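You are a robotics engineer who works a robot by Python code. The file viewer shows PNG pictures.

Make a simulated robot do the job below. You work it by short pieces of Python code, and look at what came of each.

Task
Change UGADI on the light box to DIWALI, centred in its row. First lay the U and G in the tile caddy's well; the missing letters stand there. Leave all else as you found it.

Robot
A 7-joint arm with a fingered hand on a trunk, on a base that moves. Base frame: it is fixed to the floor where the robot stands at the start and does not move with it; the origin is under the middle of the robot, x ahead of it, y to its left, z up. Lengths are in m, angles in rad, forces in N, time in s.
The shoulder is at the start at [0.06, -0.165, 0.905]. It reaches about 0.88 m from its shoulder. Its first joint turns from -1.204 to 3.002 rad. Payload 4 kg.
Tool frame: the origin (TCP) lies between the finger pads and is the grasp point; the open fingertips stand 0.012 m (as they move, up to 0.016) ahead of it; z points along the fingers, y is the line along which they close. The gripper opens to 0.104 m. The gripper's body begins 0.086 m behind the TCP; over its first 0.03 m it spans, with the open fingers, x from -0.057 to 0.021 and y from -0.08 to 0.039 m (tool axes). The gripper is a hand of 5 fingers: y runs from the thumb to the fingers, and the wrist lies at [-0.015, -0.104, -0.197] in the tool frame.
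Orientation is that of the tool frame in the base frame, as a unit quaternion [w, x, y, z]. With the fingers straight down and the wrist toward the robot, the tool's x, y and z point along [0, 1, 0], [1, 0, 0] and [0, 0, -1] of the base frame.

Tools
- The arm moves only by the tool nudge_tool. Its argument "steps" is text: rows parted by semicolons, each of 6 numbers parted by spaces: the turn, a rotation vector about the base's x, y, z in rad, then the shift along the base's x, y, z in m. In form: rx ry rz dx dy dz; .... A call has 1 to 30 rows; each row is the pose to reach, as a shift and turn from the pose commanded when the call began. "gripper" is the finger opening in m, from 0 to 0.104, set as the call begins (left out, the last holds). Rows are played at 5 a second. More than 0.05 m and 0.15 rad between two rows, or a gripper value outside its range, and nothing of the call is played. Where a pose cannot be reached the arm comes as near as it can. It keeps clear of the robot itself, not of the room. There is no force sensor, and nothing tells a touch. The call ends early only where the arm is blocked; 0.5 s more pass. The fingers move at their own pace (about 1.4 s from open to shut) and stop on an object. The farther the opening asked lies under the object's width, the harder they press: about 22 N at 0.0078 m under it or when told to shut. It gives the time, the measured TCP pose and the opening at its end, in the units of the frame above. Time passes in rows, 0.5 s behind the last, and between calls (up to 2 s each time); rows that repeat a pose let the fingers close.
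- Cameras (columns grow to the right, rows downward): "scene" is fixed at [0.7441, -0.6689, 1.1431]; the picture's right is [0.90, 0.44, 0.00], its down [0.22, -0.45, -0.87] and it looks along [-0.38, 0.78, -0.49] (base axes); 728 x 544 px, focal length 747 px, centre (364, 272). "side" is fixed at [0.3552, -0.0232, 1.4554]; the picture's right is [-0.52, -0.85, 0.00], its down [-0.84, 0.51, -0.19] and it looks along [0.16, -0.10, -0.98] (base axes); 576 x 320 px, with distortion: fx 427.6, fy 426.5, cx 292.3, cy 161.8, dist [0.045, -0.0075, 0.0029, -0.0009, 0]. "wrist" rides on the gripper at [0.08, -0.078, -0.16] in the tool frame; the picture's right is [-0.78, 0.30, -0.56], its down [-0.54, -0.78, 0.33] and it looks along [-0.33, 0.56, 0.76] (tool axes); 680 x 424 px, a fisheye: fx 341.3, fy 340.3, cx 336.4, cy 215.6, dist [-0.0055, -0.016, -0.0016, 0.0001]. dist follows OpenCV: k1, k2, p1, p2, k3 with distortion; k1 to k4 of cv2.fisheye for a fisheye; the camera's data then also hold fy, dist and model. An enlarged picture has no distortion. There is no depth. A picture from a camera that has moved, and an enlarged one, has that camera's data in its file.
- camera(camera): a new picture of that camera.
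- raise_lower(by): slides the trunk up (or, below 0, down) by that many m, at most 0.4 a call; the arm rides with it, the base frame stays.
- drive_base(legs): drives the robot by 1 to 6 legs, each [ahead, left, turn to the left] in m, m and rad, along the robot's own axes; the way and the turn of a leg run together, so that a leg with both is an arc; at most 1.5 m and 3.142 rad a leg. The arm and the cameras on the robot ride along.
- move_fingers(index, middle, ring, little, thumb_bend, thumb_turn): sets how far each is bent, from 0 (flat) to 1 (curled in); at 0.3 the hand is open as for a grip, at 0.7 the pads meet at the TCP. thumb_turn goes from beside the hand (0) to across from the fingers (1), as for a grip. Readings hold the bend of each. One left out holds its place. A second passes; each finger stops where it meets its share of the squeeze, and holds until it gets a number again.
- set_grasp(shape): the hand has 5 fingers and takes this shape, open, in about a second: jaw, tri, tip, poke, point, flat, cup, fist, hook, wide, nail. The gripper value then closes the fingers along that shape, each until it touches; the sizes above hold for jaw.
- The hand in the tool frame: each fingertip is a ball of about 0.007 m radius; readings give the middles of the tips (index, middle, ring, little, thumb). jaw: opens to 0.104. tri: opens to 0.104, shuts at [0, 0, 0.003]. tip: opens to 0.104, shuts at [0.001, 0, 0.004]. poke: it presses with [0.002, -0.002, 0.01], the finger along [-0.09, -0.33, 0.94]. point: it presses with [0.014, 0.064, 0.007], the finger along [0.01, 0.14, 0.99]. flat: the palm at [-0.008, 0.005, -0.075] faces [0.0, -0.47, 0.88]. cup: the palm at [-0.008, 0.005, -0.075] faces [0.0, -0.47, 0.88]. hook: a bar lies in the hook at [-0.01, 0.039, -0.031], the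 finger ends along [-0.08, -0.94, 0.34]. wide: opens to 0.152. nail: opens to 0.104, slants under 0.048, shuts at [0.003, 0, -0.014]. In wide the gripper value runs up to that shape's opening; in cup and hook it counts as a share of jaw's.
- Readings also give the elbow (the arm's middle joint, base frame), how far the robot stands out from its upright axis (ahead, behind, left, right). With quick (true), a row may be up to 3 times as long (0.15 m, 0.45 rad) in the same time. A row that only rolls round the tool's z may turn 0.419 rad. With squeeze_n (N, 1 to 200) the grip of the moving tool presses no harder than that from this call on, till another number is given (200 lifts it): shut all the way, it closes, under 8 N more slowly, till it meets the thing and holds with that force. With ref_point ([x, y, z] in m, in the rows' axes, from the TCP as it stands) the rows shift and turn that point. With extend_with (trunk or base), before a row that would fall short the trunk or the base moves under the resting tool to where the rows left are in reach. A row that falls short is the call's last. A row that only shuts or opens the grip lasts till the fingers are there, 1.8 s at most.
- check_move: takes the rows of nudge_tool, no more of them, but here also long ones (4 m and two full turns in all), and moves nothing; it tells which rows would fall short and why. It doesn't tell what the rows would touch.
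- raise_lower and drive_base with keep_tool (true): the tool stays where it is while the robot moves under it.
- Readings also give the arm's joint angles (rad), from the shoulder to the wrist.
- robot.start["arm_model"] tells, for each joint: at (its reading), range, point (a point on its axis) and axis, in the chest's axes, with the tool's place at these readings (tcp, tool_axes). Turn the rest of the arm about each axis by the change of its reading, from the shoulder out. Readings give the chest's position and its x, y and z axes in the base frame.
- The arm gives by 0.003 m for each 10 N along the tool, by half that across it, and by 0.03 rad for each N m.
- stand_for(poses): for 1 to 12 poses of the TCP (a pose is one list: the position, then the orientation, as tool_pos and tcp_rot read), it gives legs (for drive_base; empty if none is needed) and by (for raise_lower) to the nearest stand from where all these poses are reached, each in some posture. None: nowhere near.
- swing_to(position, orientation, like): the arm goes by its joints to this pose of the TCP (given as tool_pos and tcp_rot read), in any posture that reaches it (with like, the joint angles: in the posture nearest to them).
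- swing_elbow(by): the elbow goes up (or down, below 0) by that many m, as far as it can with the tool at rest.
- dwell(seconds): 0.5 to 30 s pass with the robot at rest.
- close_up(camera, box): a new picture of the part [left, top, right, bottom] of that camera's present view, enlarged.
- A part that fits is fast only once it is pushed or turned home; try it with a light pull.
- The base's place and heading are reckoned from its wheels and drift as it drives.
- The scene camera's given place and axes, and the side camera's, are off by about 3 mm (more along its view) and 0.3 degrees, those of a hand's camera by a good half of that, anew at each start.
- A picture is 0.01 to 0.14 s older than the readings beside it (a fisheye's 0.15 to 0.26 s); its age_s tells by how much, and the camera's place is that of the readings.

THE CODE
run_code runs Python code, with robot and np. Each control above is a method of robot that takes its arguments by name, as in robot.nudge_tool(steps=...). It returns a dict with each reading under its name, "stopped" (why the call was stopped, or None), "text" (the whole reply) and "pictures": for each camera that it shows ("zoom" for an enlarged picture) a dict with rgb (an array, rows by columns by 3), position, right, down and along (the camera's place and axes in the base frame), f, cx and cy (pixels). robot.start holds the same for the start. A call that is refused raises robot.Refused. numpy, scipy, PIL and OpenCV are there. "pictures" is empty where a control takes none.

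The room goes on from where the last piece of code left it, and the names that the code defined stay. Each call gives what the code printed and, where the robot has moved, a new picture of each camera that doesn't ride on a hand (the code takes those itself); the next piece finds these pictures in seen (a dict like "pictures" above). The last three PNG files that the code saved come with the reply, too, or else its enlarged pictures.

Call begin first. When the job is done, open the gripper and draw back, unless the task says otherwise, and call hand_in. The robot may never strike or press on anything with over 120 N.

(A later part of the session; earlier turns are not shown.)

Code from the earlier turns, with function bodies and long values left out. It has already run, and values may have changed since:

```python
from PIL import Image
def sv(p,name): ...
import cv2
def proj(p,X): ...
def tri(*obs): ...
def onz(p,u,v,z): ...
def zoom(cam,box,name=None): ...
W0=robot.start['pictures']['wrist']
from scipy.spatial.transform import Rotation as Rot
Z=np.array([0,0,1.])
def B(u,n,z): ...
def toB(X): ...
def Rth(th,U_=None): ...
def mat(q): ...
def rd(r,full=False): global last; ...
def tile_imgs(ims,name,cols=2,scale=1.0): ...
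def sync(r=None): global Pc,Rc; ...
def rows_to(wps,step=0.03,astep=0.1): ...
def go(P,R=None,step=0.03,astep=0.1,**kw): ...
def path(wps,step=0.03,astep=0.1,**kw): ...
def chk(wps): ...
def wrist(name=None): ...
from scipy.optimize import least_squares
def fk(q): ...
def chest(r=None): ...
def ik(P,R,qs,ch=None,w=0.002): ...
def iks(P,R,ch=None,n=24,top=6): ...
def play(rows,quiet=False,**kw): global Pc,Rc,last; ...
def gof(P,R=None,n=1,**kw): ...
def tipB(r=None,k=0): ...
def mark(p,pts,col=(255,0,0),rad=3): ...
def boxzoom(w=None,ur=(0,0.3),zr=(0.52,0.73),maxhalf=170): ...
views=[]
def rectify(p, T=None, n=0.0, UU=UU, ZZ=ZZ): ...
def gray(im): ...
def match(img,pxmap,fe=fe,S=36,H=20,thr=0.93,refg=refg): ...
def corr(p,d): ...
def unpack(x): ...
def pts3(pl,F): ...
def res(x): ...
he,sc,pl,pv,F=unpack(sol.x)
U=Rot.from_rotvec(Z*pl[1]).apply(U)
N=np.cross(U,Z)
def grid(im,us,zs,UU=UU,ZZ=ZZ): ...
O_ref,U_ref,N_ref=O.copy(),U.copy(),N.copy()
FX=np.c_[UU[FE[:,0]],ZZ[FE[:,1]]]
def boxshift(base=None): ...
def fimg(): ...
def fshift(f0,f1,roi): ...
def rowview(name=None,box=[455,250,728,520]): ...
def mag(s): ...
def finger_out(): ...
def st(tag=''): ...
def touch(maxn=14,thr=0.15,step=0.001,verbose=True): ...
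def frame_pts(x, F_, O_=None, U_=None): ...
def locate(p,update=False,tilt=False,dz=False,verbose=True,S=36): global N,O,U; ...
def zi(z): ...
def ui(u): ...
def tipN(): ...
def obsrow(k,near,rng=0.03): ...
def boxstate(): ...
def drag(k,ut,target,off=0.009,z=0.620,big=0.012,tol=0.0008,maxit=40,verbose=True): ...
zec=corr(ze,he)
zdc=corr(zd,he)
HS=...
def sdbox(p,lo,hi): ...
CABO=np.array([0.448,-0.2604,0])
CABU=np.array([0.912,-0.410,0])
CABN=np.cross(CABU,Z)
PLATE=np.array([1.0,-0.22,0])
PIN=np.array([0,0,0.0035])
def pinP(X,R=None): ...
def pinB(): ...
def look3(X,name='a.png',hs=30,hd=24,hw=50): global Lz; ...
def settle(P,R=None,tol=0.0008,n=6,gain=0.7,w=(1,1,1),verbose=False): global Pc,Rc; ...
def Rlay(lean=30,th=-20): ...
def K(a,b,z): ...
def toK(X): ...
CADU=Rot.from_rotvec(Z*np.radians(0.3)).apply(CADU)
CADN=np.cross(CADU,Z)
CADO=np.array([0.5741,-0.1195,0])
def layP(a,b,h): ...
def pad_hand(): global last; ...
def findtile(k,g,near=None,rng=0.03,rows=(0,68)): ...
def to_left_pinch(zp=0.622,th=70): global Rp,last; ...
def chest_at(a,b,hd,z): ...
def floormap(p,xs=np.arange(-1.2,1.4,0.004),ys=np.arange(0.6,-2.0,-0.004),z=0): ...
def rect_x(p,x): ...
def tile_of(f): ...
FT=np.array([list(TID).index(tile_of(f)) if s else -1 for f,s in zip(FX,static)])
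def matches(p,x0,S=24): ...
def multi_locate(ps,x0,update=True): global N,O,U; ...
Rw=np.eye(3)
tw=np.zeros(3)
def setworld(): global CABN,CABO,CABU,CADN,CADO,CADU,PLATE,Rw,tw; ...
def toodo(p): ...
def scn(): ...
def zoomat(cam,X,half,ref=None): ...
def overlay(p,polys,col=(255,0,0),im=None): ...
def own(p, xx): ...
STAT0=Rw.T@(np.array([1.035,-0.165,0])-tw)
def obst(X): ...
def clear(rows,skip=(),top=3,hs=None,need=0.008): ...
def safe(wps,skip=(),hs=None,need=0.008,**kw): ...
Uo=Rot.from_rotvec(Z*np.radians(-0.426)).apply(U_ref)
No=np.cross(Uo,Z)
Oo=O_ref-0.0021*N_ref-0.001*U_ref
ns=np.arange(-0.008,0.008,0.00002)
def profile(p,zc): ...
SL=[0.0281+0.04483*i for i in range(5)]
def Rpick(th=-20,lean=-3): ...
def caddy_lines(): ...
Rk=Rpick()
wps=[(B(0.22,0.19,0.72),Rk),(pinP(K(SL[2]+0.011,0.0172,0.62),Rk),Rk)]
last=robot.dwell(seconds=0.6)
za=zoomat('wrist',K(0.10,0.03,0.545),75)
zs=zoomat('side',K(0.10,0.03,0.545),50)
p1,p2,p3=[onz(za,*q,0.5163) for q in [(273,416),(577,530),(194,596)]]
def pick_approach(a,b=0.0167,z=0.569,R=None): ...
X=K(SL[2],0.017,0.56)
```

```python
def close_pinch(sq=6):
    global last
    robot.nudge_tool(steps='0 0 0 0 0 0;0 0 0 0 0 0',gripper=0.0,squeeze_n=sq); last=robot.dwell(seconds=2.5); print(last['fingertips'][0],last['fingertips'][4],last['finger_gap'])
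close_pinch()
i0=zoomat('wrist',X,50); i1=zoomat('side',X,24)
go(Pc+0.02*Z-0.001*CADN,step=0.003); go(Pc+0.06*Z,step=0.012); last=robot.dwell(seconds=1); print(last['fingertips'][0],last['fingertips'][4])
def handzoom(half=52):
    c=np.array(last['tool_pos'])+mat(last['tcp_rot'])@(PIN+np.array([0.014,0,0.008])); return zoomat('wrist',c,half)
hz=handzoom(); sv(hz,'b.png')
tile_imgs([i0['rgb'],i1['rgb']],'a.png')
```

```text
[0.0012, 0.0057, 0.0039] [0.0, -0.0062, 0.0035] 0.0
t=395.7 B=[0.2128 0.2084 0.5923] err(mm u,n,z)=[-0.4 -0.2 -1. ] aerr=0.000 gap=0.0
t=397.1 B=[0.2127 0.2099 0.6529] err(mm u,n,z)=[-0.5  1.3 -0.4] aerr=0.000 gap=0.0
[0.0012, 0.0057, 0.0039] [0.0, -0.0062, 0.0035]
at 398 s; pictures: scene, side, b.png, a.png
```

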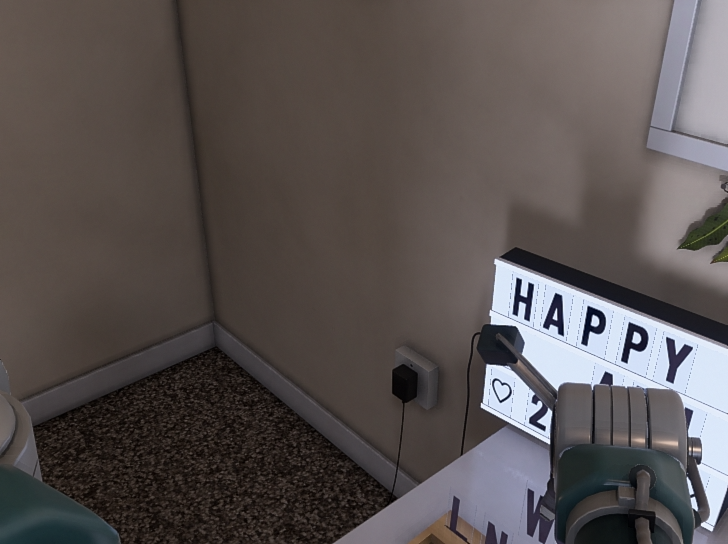

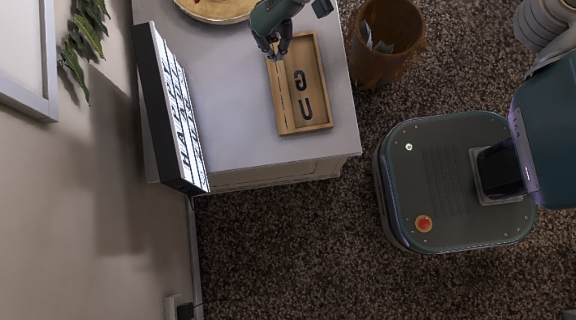

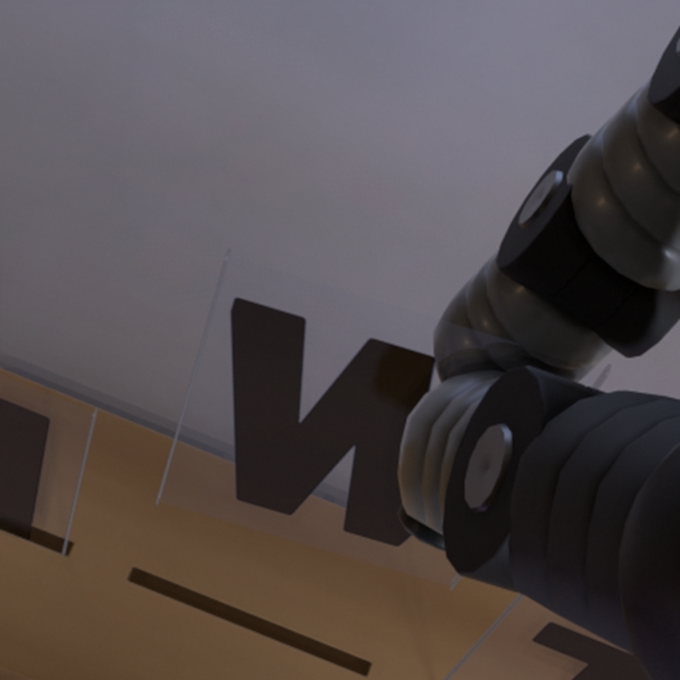

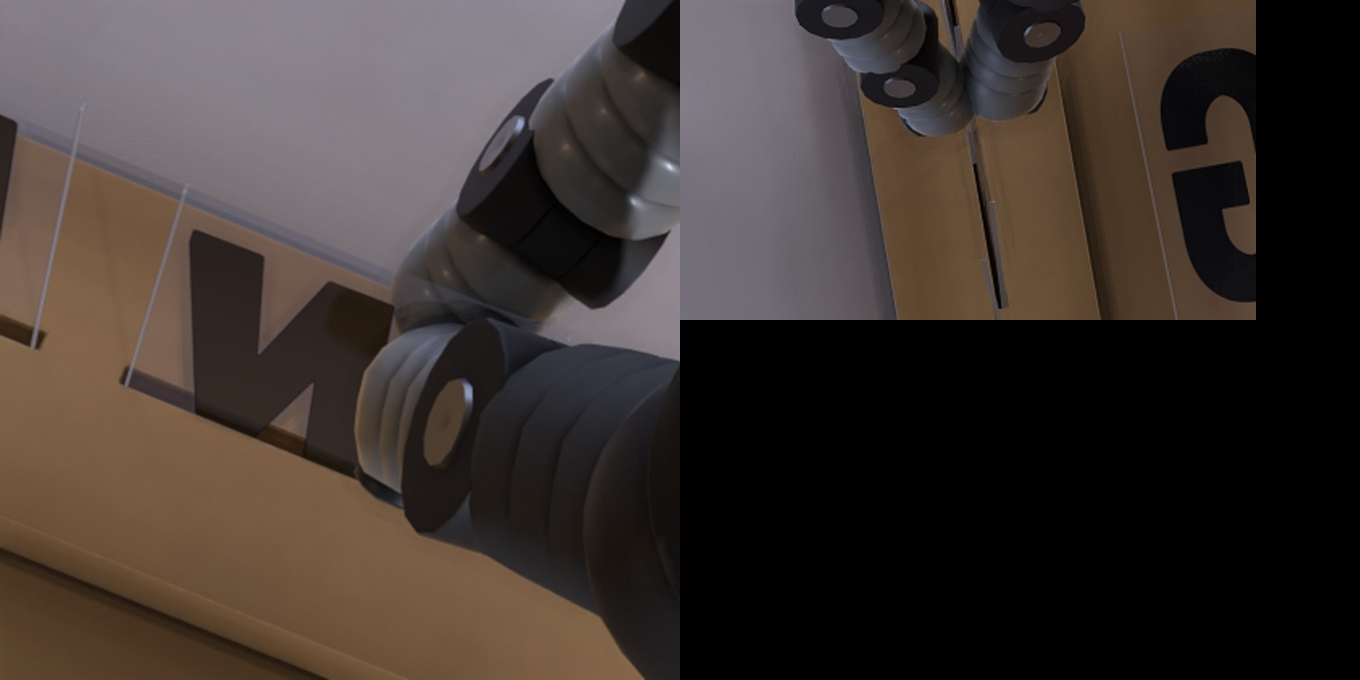

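```python
def toolpose(): return np.array(last['tool_pos']),mat(last['tcp_rot'])
TW,TH=0.0341,0.0662
def tile_corners(y):
    # y: rotvec(3) and shift(3) in the tool frame, on a nominal pose; returns TL,TR,BL,BR in the tool frame
    Rt=Rot.from_rotvec(y[:3]).as_matrix()@Rnom; c=PIN+y[3:]
    return np.array([c+Rt@(np.array([a,0,b])-gnom) for a,b in [(-TW/2,TH/2),(TW/2,TH/2),(-TW/2,-TH/2),(TW/2,-TH/2)]]),Rt
def set_nominal(th,ga,gz):
    global Rnom,gnom
    R=Rth(th); Rnom=R.T@np.stack([U,-N,Z],1); gnom=np.array([ga,0,gz])
def fit_tile(obs,ymid=None):
    # obs: (picture, tool pose, {corner index: pixel}, sigma_px)
    ymid=(last['fingertips'][0][1]+last['fingertips'][4][1])/2 if ymid is None else ymid
    def f(y):
        C,Rt=tile_corners(y[:6]); out=[]
        for j,(p,(P,R),d,sg) in enumerate(obs):
            off=y[6+3*j:9+3*j]
            for k,q in d.items(): out.append((proj(p,P+R@C[k]+off)[0]-q)/sg)
            out.append(off/(0.0007 if p['position'][2]>1.1 else 1e-5))
        out.append([((PIN+[0,ymid,0]-C[0])@Rt[:,1])/0.0008]); out.append(y[3:6]/0.004)
        return np.concatenate(out)
    s=least_squares(f,np.zeros(6+3*len(obs)),x_scale=1e-3); y=s.x[:6]; C,Rt=tile_corners(y)
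    print('res',np.round(s.fun,1)); print('rot about tile (right, back, up) deg',np.round(np.degrees(Rnom.T@y[:3]),2),'shift',np.round(Rnom.T@y[3:]*1e3,2),'offs',np.round(s.x[6:]*1e3,1))
    return C,Rt
set_nominal(-20,0.011,TH/2-0.0125)
o1=(hz,toolpose(),{0:(229,251),1:(608,367),2:(158,503),3:(452,589)},1.5)
C,Rt=fit_tile([o1])
TS=[('tile',c_,0.001) for c_ in C]
Rr=Rth(-20); wps=[(pinP(B(0.16,0.12,0.68),Rr),Rr),(pinP(B(0.10,0.06,0.66),Rr),Rr)]
safe(wps,hs=HS+TS,step=0.02); last=robot.dwell(seconds=1); P_,R_=toolpose(); Xc=P_+R_@C.mean(0)
h1=handzoom(); h2=zoomat('scene',Xc,45); h3=zoomat('side',Xc,22)
def cm(p): return mark(p,[P_+R_@c_ for c_ in C],rad=5)
Image.fromarray(cm(h1)).save('a.png'); Image.fromarray(cm(h2)).save('b.png'); Image.fromarray(cm(h3)).resize((1152,640),Image.BICUBIC).save('c.png')
```

```text
res [ 0.2  0.1 -0.2 -0.3  0.4  0.1 -0.4 -0.1 -0.  -0.   0.   1.4 -0.1 -0.3
  0.3]
rot about tile (right, back, up) deg [-1.37 -0.91  5.5 ] shift [-0.02 -1.39 -1.35] offs [-0. -0.  0.]
clearance: [(('box', 'iPIP'), 0.016, 6), (('box', 'mMCP'), 0.019, 6), (('box', 'iMCP'), 0.02, 6)] of 7
t=400.7 B=[0.1016 0.0597 0.6619] err(mm u,n,z)=[ 0.4 -0.3 -1.4] aerr=0.006 gap=0.0
at 402 s; pictures: scene, side, a.png, b.png, c.png
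```

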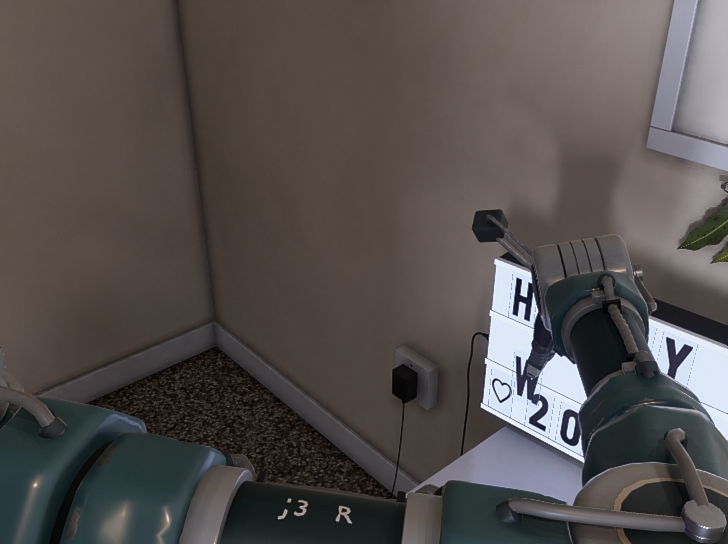

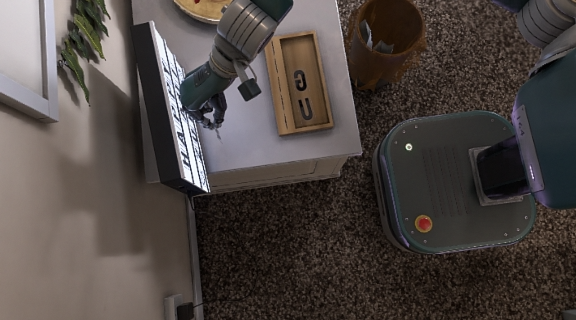

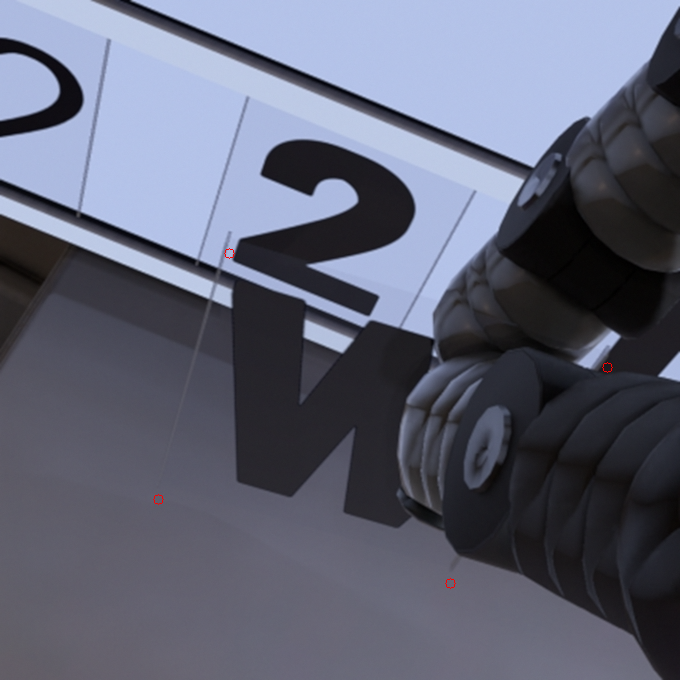

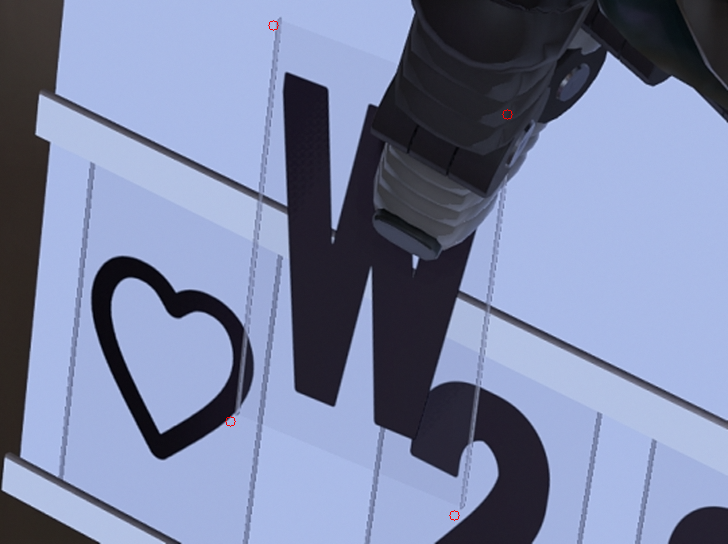

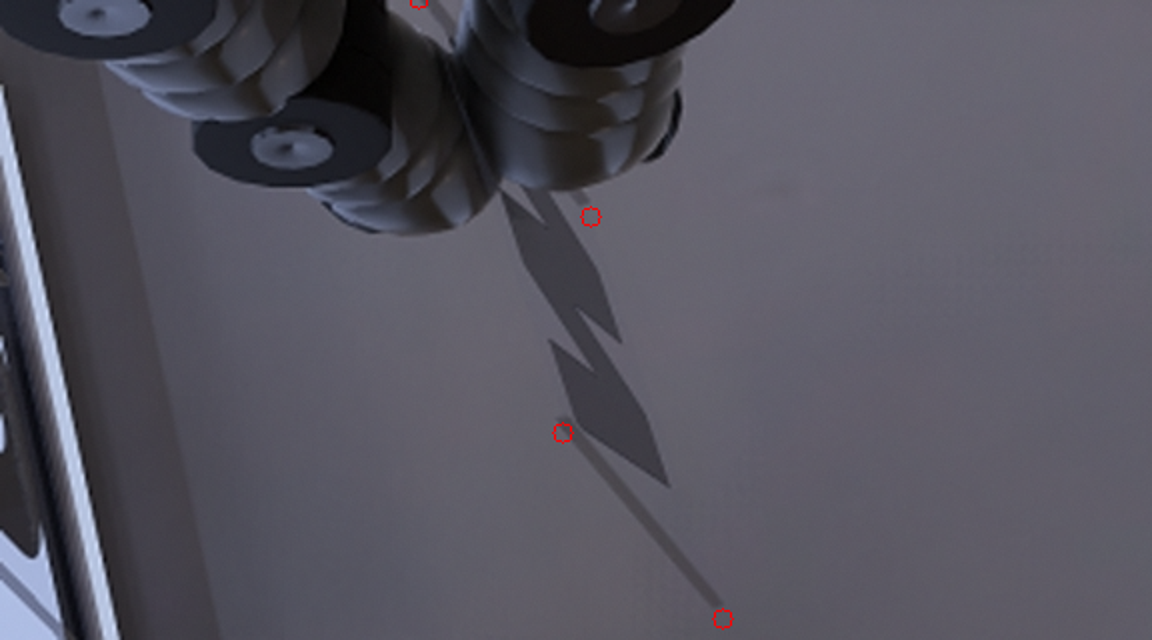

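```python
print(hz['cx'],hz['cy'],hz['f'],h1['cx'],h1['cy'],h1['f'],last['fingertips'][0],last['fingertips'][4])
w=corr(wrist(),he); P_,R_=toolpose(); x_,y_=proj(w,P_+R_@(PIN+np.array([0.014,0,0.008])))[0]; HB=[round(x_)-52,round(y_)-52,round(x_)+52,round(y_)+52]; print(HB)
def handzoom(): return corr(zoom('wrist',HB),he)
hr=handzoom()
for i in range(6):
    last=robot.dwell(seconds=1.5); h=handzoom(); print(last['t'],fshift(hr,h,(455,400,525,500)),fshift(hr,h,(250,380,340,480)),last['fingertips'][0],last['fingertips'][4])
```

```text
559.8 4.5 2108.1 558.9 -12.3 2099.4 [0.0012, 0.0057, 0.0039] [0.0, -0.0062, 0.0035]
[251, 218, 355, 322]
403.2 (0, 0, 1.0) (0, 0, 1.0) [0.0012, 0.0057, 0.0039] [0.0, -0.0062, 0.0035]
404.7 (-4, -2, 0.99) (-2, -2, 0.99) [0.0012, 0.0057, 0.0039] [0.0016, -0.0062, 0.0021]
406.2 (-4, -2, 0.99) (-2, -2, 0.99) [0.0012, 0.0057, 0.0039] [0.0016, -0.0062, 0.0021]
407.7 (0, 0, 0.99) (0, 0, 1.0) [0.0012, 0.0057, 0.0039] [0.0003, -0.0067, 0.0033]
409.2 (-1, 1, 0.99) (0, 0, 1.0) [0.0012, 0.0057, 0.0039] [0.0003, -0.0067, 0.0033]
410.7 (0, 0, 0.99) (0, 0, 1.0) [0.0012, 0.0057, 0.0039] [0.0003, -0.0067, 0.0033]
at 411 s; pictures: scene, side, 797_zoom.png, 799_zoom.png, 801_zoom.png
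```

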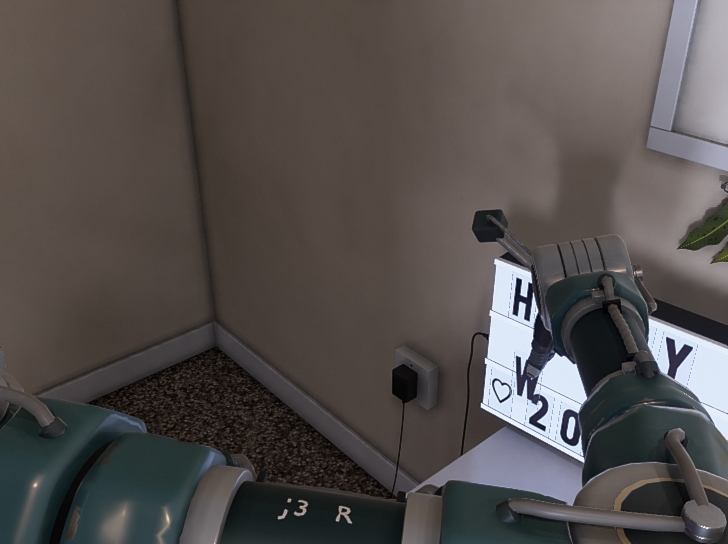

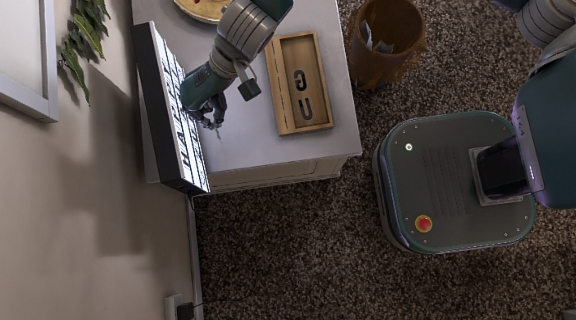

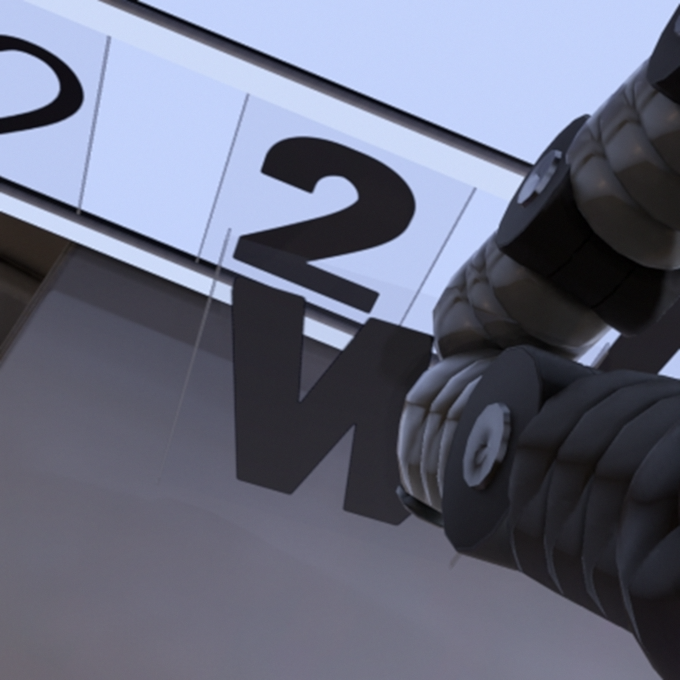

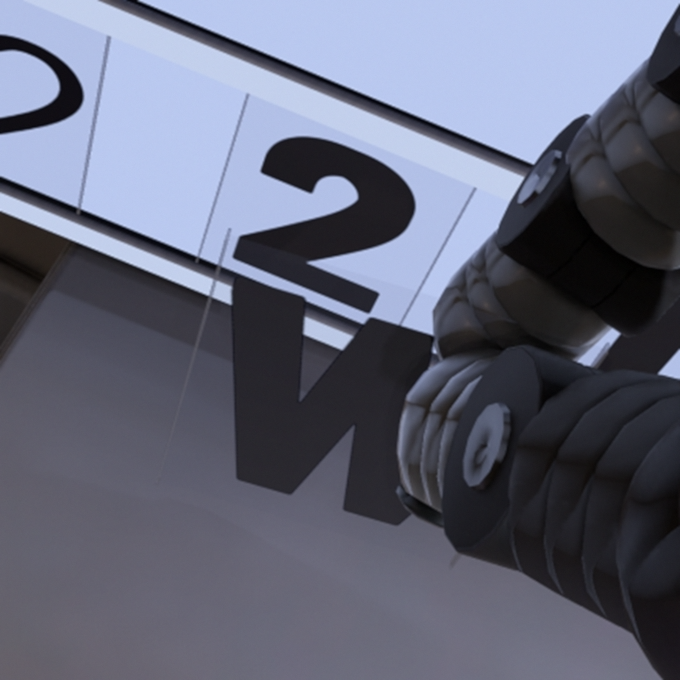

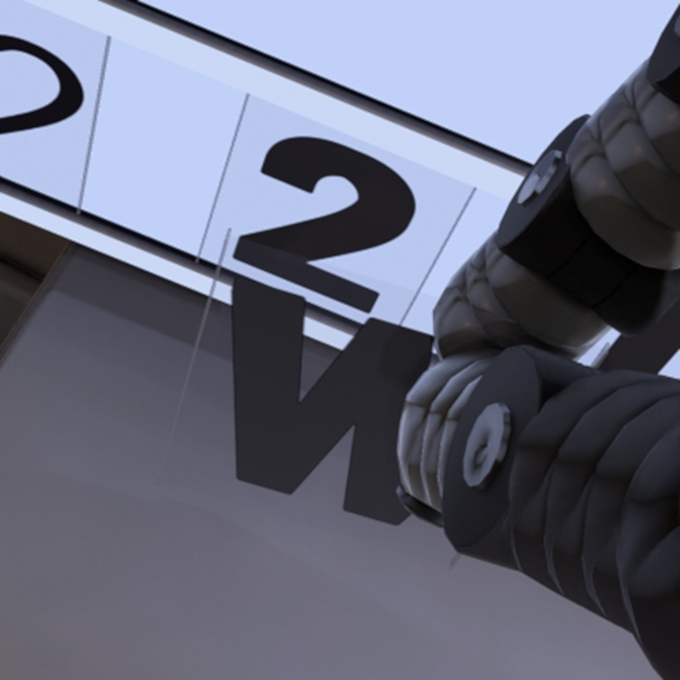

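```python
def camintool(p,P,R):
    return R.T@(p['position']-P),R.T@np.stack([p['right'],p['down'],p['along']],1)
r=robot.camera(camera='wrist'); print([k for k in r if k not in('pictures','text')]); print(r['text'])
ref_ct=camintool(W0,np.array(robot.start['tool_pos']),mat(robot.start['tcp_rot']))
def rel(p,P,R):
    t,M=camintool(p,P,R); return np.round((t-ref_ct[0])*1e3,2),np.round(Rot.from_matrix(ref_ct[1].T@M).as_rotvec()*1e3,1)
print('hz',rel(corr(hz,-he),*o1[1])); print('h1',rel(corr(h1,-he),P_,R_))
for v in views: print('view',rel(v,*v['tool']))
for i in range(5):
    go(Pc+0.004*Z*(-1)**i,quiet=True); a_=toolpose(); p=wrist(); last=robot.dwell(seconds=0.5); b_=toolpose(); p2=wrist()
    print(rel(p,*a_),rel(p2,*b_),np.round(Rot.from_matrix(b_[1]@a_[1].T).as_rotvec()*1e3,1),np.round((b_[0]-a_[0])*1e3,1))
```

```text
['stopped', 'taken']
taken
hz (array([-0.05, -1.04, -0.18]), array([ 1. , -5.6,  4.6]))
h1 (array([ 1.28,  0.4 , -0.51]), array([-0.8, -3.1,  5.7]))
view (array([ 0.18, -0.38, -1.71]), array([ 0.9, -3.7,  4.2]))
view (array([ 1.56, -0.23, -0.34]), array([ 0.9, -3.1,  5. ]))
view (array([-0.43, -0.03, -1.46]), array([ 0.2, -3. ,  2.5]))
view (array([-0.16,  0.87, -1.25]), array([-1.9, -0.6,  2.1]))
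view (array([ 0.15,  0.81, -0.42]), array([ 0. , -3.3,  6.3]))
view (array([ 0.25,  0.77, -1.91]), array([ 0.1, -4.8,  7.3]))
(array([ 2.26,  0.26, -0.58]), array([-2.4, -2.7,  9.1])) (array([ 2.26,  0.26, -0.58]), array([-2.3, -2.6,  9.2])) [0. 0. 0.] [0.2 0.1 0.3]
(array([-0.84, -0.27, -0.56]), array([ 1.4, -2.9,  4.4])) (array([-0.58,  0.26, -0.65]), array([-1. , -2.6,  5.7])) [ 2.3 -0.3  1.6] [0.  0.  0.2]
(array([ 0.42, -0.88, -0.08]), array([ 0.5, -2.8,  7. ])) (array([ 0.39, -0.88,  0.02]), array([ 0.5, -2.7,  7. ])) [0. 0. 0.] [0.1 0.  0.5]
(array([ 1.15, -0.96,  1.33]), array([ 1.5, -2.9,  5.9])) (array([ 1.44, -0.55,  1.35]), array([-0.8, -2.6,  6.9])) [ 2.3 -0.3  1.6] [-0.1  0.   0.2]
(array([ 1.79,  0.53, -0.  ]), array([-0.5, -2.5,  7.1])) (array([ 1.73,  0.65, -0.03]), array([-0.6, -2.7,  7. ])) [0. 0. 0.] [-0.2 -0.2 -0.1]
at 416 s; pictures: scene, side
```

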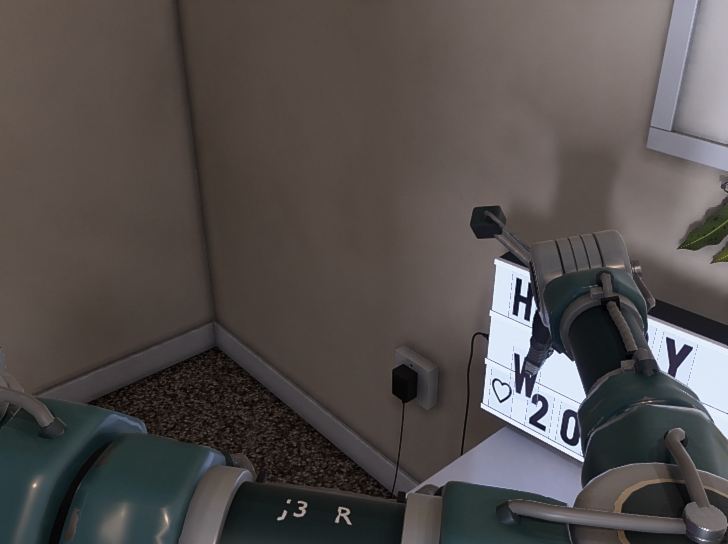

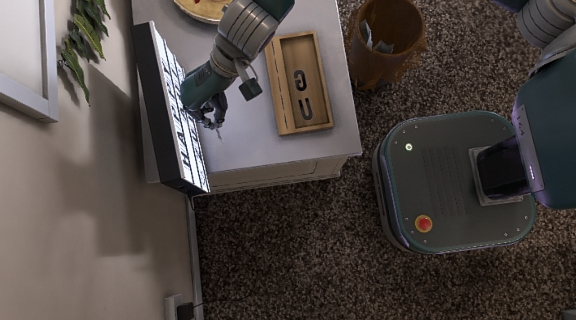

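```python
def campose(p,verbose=True,S=24):
    ks,px=matches(p,np.zeros(5),S); X=frame_pts(np.zeros(5),FX[ks]); sg=np.where(FT[ks]<5,0.3,0.5)[:,None]
    def f(d): return np.r_[((proj(corr(p,d),X)-px)/sg).ravel(),d[:3]/0.003,d[3:]/0.003]
    s=least_squares(f,np.zeros(6),loss='soft_l1',x_scale=1e-3)
    if verbose: print(f'campose n={len(ks)} rms={np.sqrt(np.mean(s.fun**2)):.2f}',np.round(s.x*1e3,1))
    return s.x
def withpose(p,q):
    o=dict(p)
    for k in('position','right','down','along'): o[k]=q[k]
    return o
def camRM(p): return p['position'],Rot.from_matrix(np.stack([p['right'],p['down'],p['along']],1)).as_matrix()
# mean camera-in-tool (with hand-eye correction)
sm=[camintool(corr(v,he),*v['tool']) for v in views]+[camintool(hz,*o1[1]),camintool(h1,P_,R_) ]
sm=sm[:-1]+[camintool(corr(p2,he),*b_)]
CTt=np.mean([a for a,b in sm],0); CTR=Rot.from_matrix([Rot.from_matrix(b).as_matrix() for a,b in sm]).mean().as_matrix(); print(CTt)
def tool_of(p):
    c,M=camRM(p); R=M@CTR.T; return c-R@CTt,R
def seen_pose(ur=(0,0.3),verbose=True):
    b=corr(boxzoom(ur=ur),he); return corr(b,campose(b,verbose))
last=robot.dwell(seconds=0.5)
bp=seen_pose(); P_,R_=tool_of(bp); print(toB(P_),toB(last['tool_pos']))
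h1=withpose(handzoom(),bp); Xc=P_+R_@C.mean(0)
sp=scn(); dsc=campose(sp); sp=corr(sp,dsc); h2=withpose(zoomat('scene',Xc,38),sp); h3=zoomat('side',Xc,22)
def up(p,name,box=None,s=2):
    im=p['rgb'] if box is None else p['rgb'][box[1]:box[3],box[0]:box[2]]
    im=im.astype(float); lo,hi=np.percentile(im,[1,99]); im=(np.clip((im-lo)/(hi-lo),0,1)**0.7*255).astype(np.uint8)
    Image.fromarray(im).resize((im.shape[1]*s,im.shape[0]*s),Image.BICUBIC).save(name)
up(h1,'a.png',(100,180,680,620)); up(h2,'b.png',(100,0,640,544))
```

```text
[ 0.0798 -0.0773 -0.1574]
campose n=27 rms=0.29 [-0.   0.5 -1.1 -0.1  0.2 -0.3]
[0.1005 0.0613 0.6656] [0.1019 0.0614 0.6658]
campose n=22 rms=0.37 [ 2.1  1.5 -0.5 -1.4  1.7 -0.2]
at 417 s; pictures: scene, side, a.png, b.png
```

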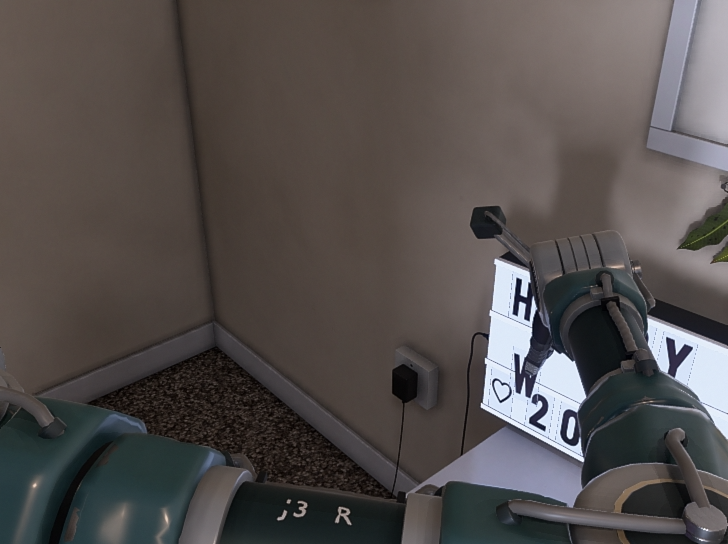

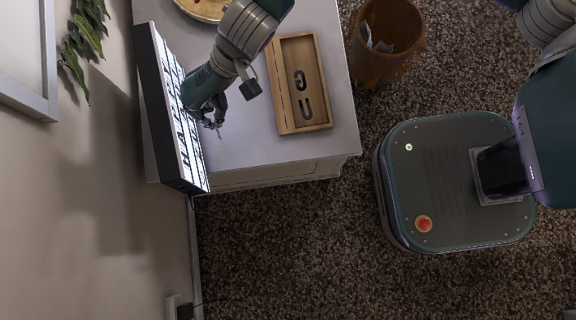

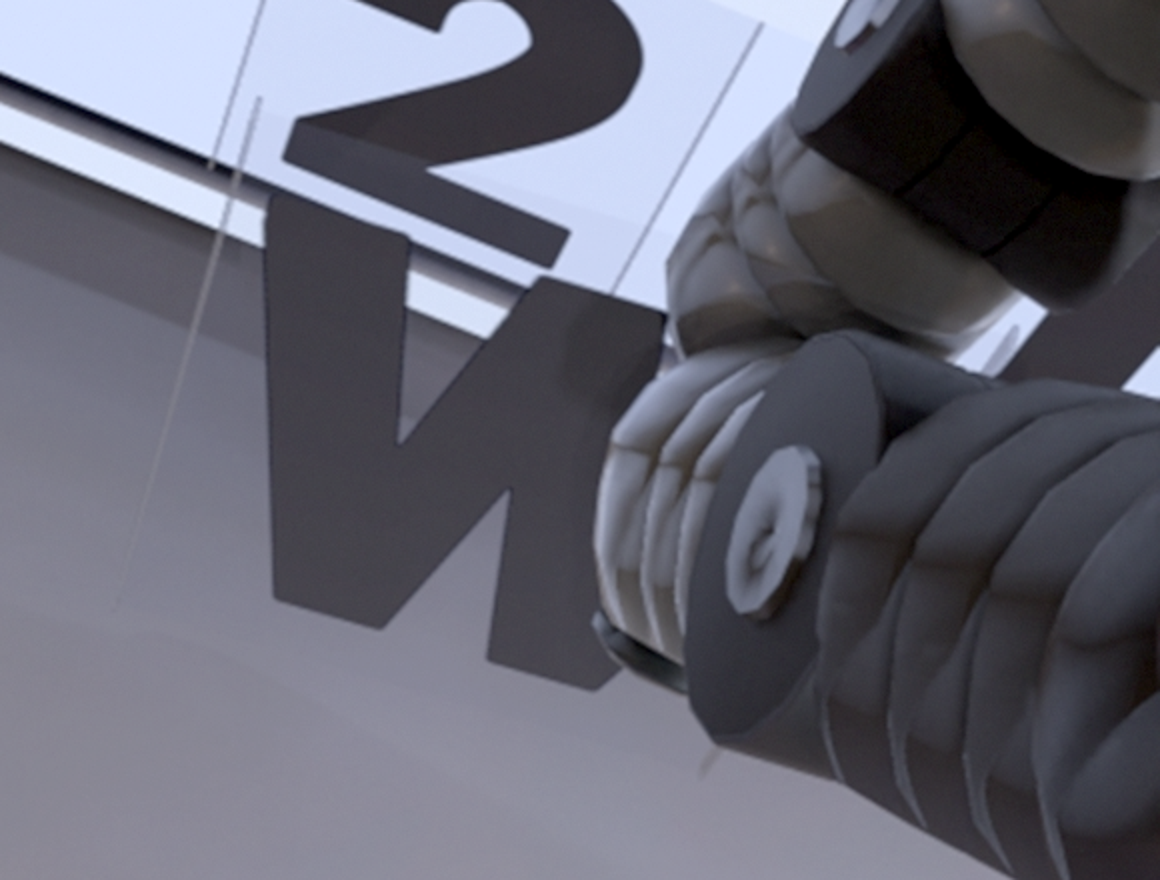

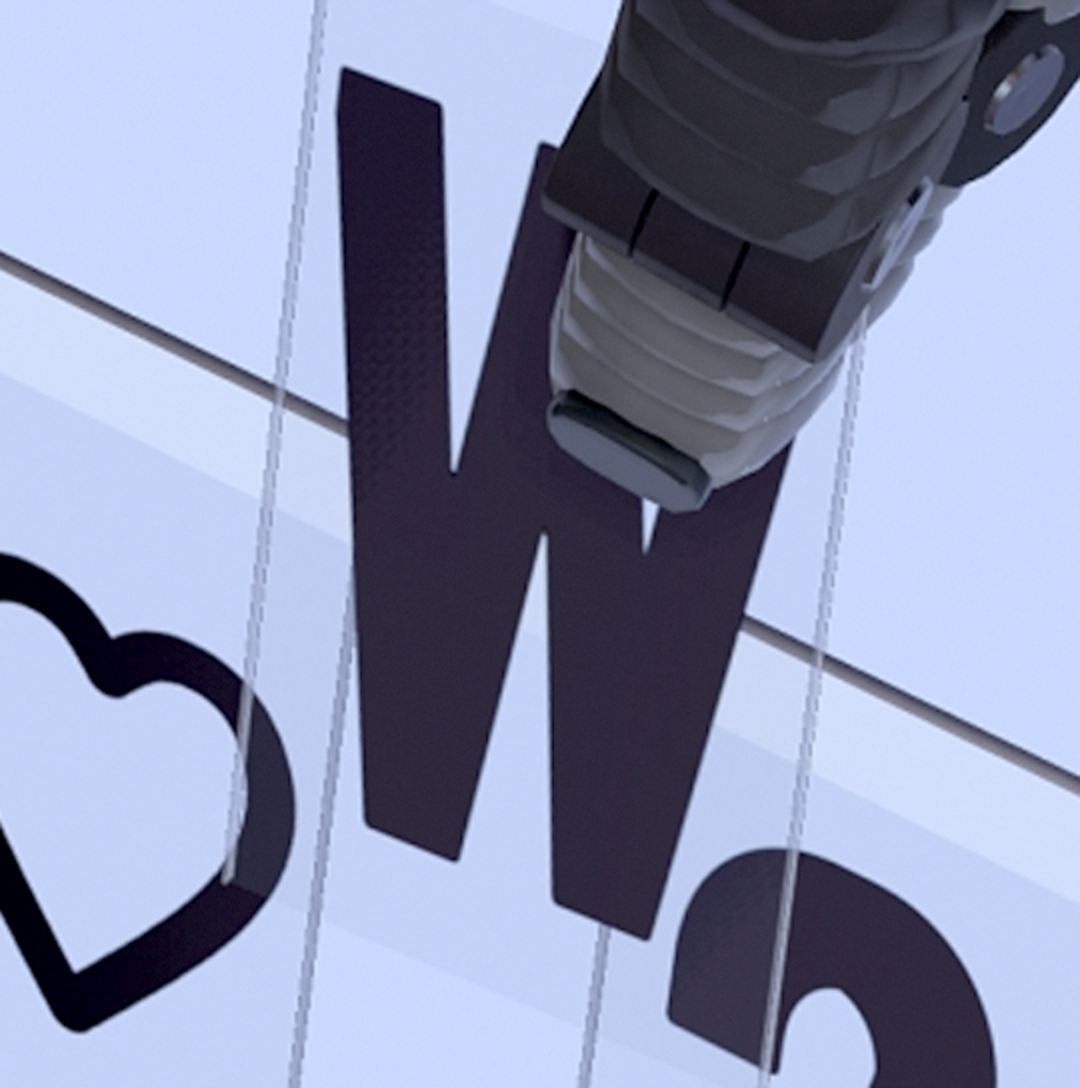

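```python
W2=lambda q:(100+q[0]/2,180+q[1]/2); S2=lambda q:(100+q[0]/2,q[1]/2)
pairs=[((272,196),(343,66)),((410,236),(441,104)),((400,445),(454,473)),((509,487),(544,531)),((274,598),(365,823)),((384,630),(458,862)),((487,659),(553,901)),((597,690),(650,940)),((119,603),(227,882))]
tp_=tool_of(bp)
C,Rt=fit_tile([(h1,tp_,{0:W2((258,104)),1:W2((1011,334)),2:W2((119,603)),3:W2((706,770))},1.5)])
Cc=C.mean(0)
for a_,b_ in pairs:
    X,e=tri((h1,*W2(a_)),(h2,*S2(b_))); print(np.round(Rt.T@(tp_[1].T@(X-tp_[0])-Cc)*1e3,2),e)
```

```text
res [-0.4  0.3  0.4 -0.3  0.5 -0.3 -0.6  0.4  0.   0.  -0.  -0.2 -0.1 -0.1
  0.1]
rot about tile (right, back, up) deg [-1.1  -1.12  5.53] shift [ 0.24 -0.33 -0.32] offs [ 0.  0. -0.]
[-15.28  -0.3   25.37] [0.0001, 0.0001]
[-9.02 -0.29 25.36] [0.0, 0.0]
[-5.9  -0.16  1.17] [0.0, 0.0]
[-0.09 -0.05 -0.42] [0.0, 0.0]
[ -9.08  -0.12 -25.1 ] [0.0, 0.0]
[ -2.95  -0.2  -25.04] [0.0001, 0.0001]
[  2.96  -0.03 -25.25] [0.0, 0.0]
[  9.16  -0.05 -25.15] [0.0001, 0.0001]
[-17.17  -0.14 -33.05] [0.0001, 0.0001]
at 417 s; pictures: none, as the robot has not moved
```

```python
UE=0.2980; NF=-0.0009; NG=0.00025; ZW=0.5863; ZU=0.6547
def tileR(phi=0,yaw=0,lean=0,U_=None):
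    # phi: top away to the right; yaw: trailing edge forward; lean: top forward (deg)
    U_=U if U_ is None else U_; N_=np.cross(U_,Z)
    M=np.stack([U_,-N_,Z],1)
    return Rot.from_rotvec(-Z*np.radians(yaw)).as_matrix()@Rot.from_rotvec(U_*np.radians(lean)).as_matrix()@Rot.from_rotvec(-N_*np.radians(phi)).as_matrix()@M
def tool_for(Xbl,Rtile,k=2):
    R=Rtile@Rt.T; return Xbl-R@C[k],R
def measure(verbose=False):
    global bp,last
    last=robot.dwell(seconds=0.5)
    bp=seen_pose(ur=(0.1,0.3),verbose=verbose); return tool_of(bp)
def report(Pm,Rm):
    print('  TL',np.round(toB(Pm+Rm@C[0])*1e3,1),'BL',np.round(toB(Pm+Rm@C[2])*1e3,1),'BR',np.round(toB(Pm+Rm@C[3])*1e3,1),'pinch',np.round(toB(Pm+Rm@PIN)*1e3,1))
def servo(tg,tol=0.0004,n=6,gain=0.8,step=0.003,first=True,meas=None,rep=None,idx=(0,2)):
    Pt,Rt_=tg; meas=meas or measure; rep=rep or report
    for i in range(n+1):
        Pm,Rm=meas(); e=np.array([(Pt+Rt_@C[k])-(Pm+Rm@C[k]) for k in idx]); eb=np.c_[e@U*0.4,e@N,e[:,2]]
        if np.abs(eb).max()<tol or i==n: break
        g_=1.0 if np.abs(eb).max()>0.002 else gain
        rv=Rot.from_matrix(Rt_@Rm.T).as_rotvec()
        go(Pc+g_*(Pt-Pm),Rot.from_rotvec(g_*rv).as_matrix()@Rc,step=step,astep=0.03,quiet=True)
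    print('servo',i,end=''); rep(Pm,Rm); return Pm,Rm
def groove_lines():
    L=[[B(UE,NF,0.589),B(UE,NF,0.652)],[B(0.26,NF,ZW),B(UE,NF,ZW)],[B(0.26,NF,0.6577),B(UE,NF,0.6577)]]
    for zc in (0.585,0.6561): L.append([B(0.26,0.0028,zc+0.0039),B(UE,0.0028,zc+0.0039),B(UE,0.0028,zc-0.0039),B(0.26,0.0028,zc-0.0039)])
    return L
def insview(name='a.png',both=True):
    Pm,Rm=tool_of(bp); h=withpose(zoom('wrist',HB2),bp)
    im=overlay(h,groove_lines(),(255,0,0)); im=overlay(h,[[Pm+Rm@C[k] for k in (1,0,2,3)]],(0,255,0),im)
    tile_imgs([h['rgb'],im],name); return h
HB2=[HB[0]+2,HB[1]+14,HB[0]+72,HB[1]+84]
TS=[('tile',c_,0.001) for c_ in C]
tg=tool_for(B(UE+0.006,0.002,0.592),tileR(6))
wps=[(Pc+0.03*N,Rc),(tg[0]+0.03*U+0.07*N+0.01*Z,tg[1]),(tg[0]+0.02*U,tg[1])]
sync(); chk(wps); safe(wps,hs=HS+TS,step=0.02); clear([tg],hs=HS+TS,need=0.003)
Pm,Rm=measure(True); report(Pm,Rm)
servo(tg,tol=0.0006); insview();
```

```text
every row is in reach
fingertips at the last pose, as now bent (base frame): [[0.876, 0.003, 0.643], [0.908, -0.017, 0.695], [0.924, -0.025, 0.693], [0.936, -0.031, 0.692], [0.873, -0.008, 0.643]]
clearance: [(('box', 'tile'), 0.025, 12), (('wall', 'mMCP'), 0.028, 12), (('wall', 'iMCP'), 0.029, 12)] of 13
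t=421.0 B=[0.3568 0.0007 0.6438] err(mm u,n,z)=[-2.1 -1.1 -2.1] aerr=0.006 gap=0.0
clearance: [(('box', 'tile'), 0.005, 0), (('wall', 'mMCP'), 0.031, 0), (('wall', 'iMCP'), 0.031, 0)] of 1
campose n=46 rms=1.41 [ 0.6 -1.   1.2  1.2  0.2  0.5]
  TL [329.    1.1 655. ] BL [322.2   1.  589.1] BR [356.1   1.  585.6] pinch [355.5   0.7 640. ]
servo 2  TL [311.    2.3 657.4] BL [304.2   2.1 591.6] BR [338.1   2.1 588.1] pinch [337.4   1.9 642.5]
at 425 s; pictures: scene, side, a.png
```

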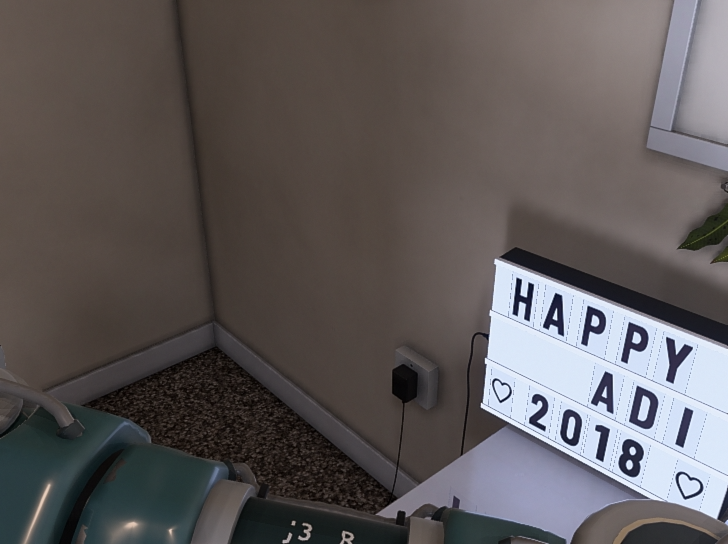

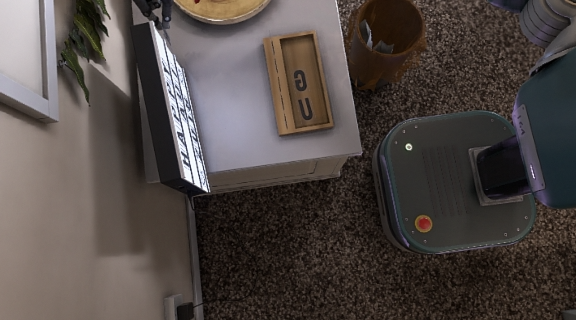

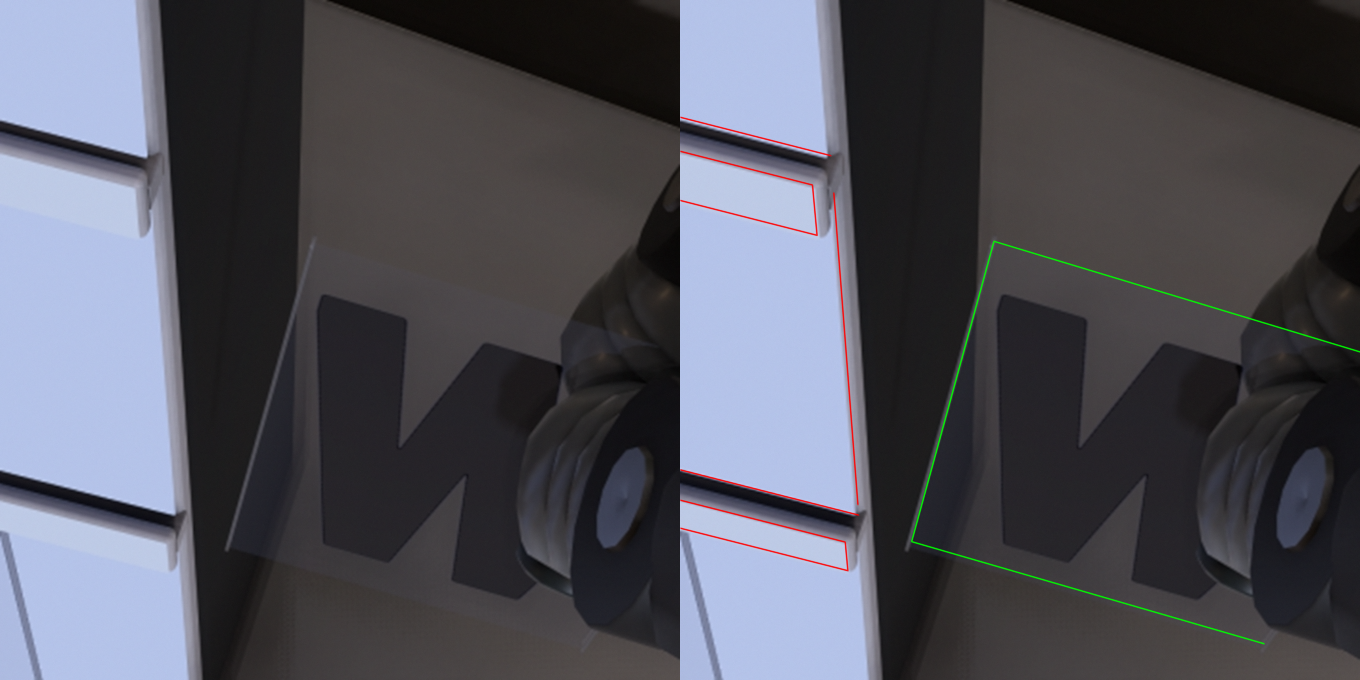

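```python
base=boxshift()
servo(tool_for(B(UE+0.003,0.0012,0.5915),tileR(6)),tol=0.0006)
servo(tool_for(B(UE-0.0045,0.0010,0.5915),tileR(6)),tol=0.0005,step=0.002)
servo(tool_for(B(UE-0.0045,0.0000,0.5908),tileR(6)),tol=0.0004,step=0.002)
servo(tool_for(B(UE-0.0045,0.0000,0.5876),tileR(6)),tol=0.0004,step=0.001,n=3)
print(boxshift(base)); insview();
```

```text
servo 1  TL [308.6   1.  657.5] BL [301.8   0.8 591.6] BR [335.8   0.8 588.1] pinch [335.1   0.6 642.5]
servo 6  TL [300.6   1.  656.9] BL [293.5   1.  591.1] BR [327.4   1.  587.5] pinch [327.    0.6 641.9]
servo 2  TL [300.1  -0.1 656.4] BL [293.1  -0.1 590.6] BR [327.   -0.1 587. ] pinch [326.5  -0.5 641.4]
servo 1  TL [300.   -0.2 653.7] BL [293.7  -0.1 587.8] BR [327.6  -0.1 584.5] pinch [326.5  -0.6 638.9]
[array([ 0., -0.], dtype=float32), array([ 0., -0.], dtype=float32)]
at 439 s; pictures: scene, side, a.png
```

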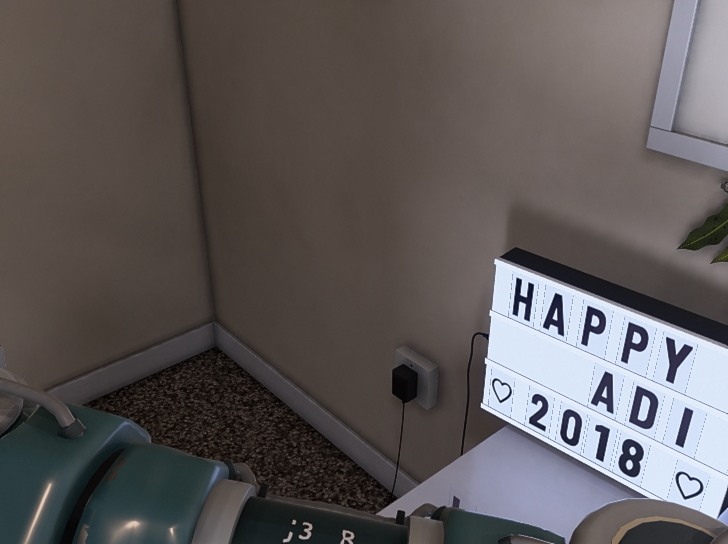

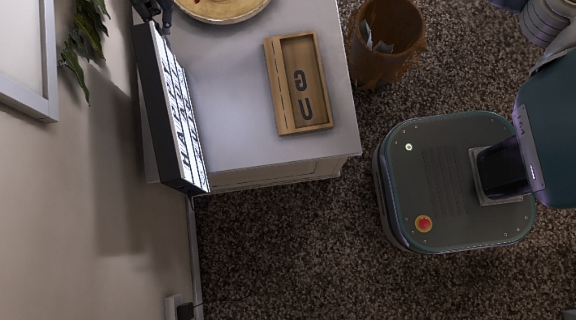

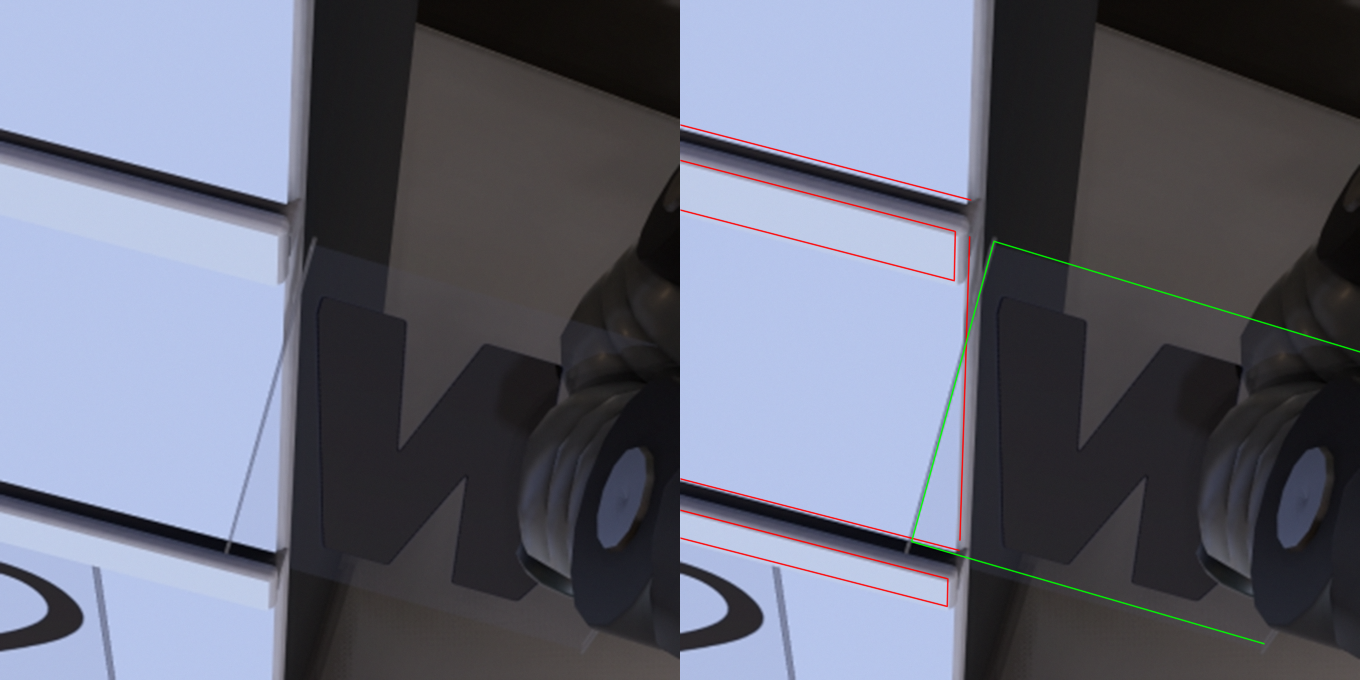

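```python
servo(tool_for(B(UE-0.0045,0.0001,0.5873),tileR(4.5)),tol=0.0004,step=0.001,n=3)
servo(tool_for(B(UE-0.0065,0.0001,0.5872),tileR(1.5)),tol=0.0005,step=0.001,n=2)
print(boxshift(base)); insview();
```

```text
servo 3  TL [298.4   0.5 653.2] BL [293.2   0.3 587.2] BR [327.2   0.5 584.6] pinch [325.2   0.3 638.9]
servo 1  TL [292.1  -0.1 653.3] BL [290.5   0.1 587.2] BR [324.6  -0.  586.3] pinch [319.6  -0.6 640.5]
[array([-0., -0.], dtype=float32), array([-0.,  0.], dtype=float32)]
at 445 s; pictures: scene, side, a.png
```

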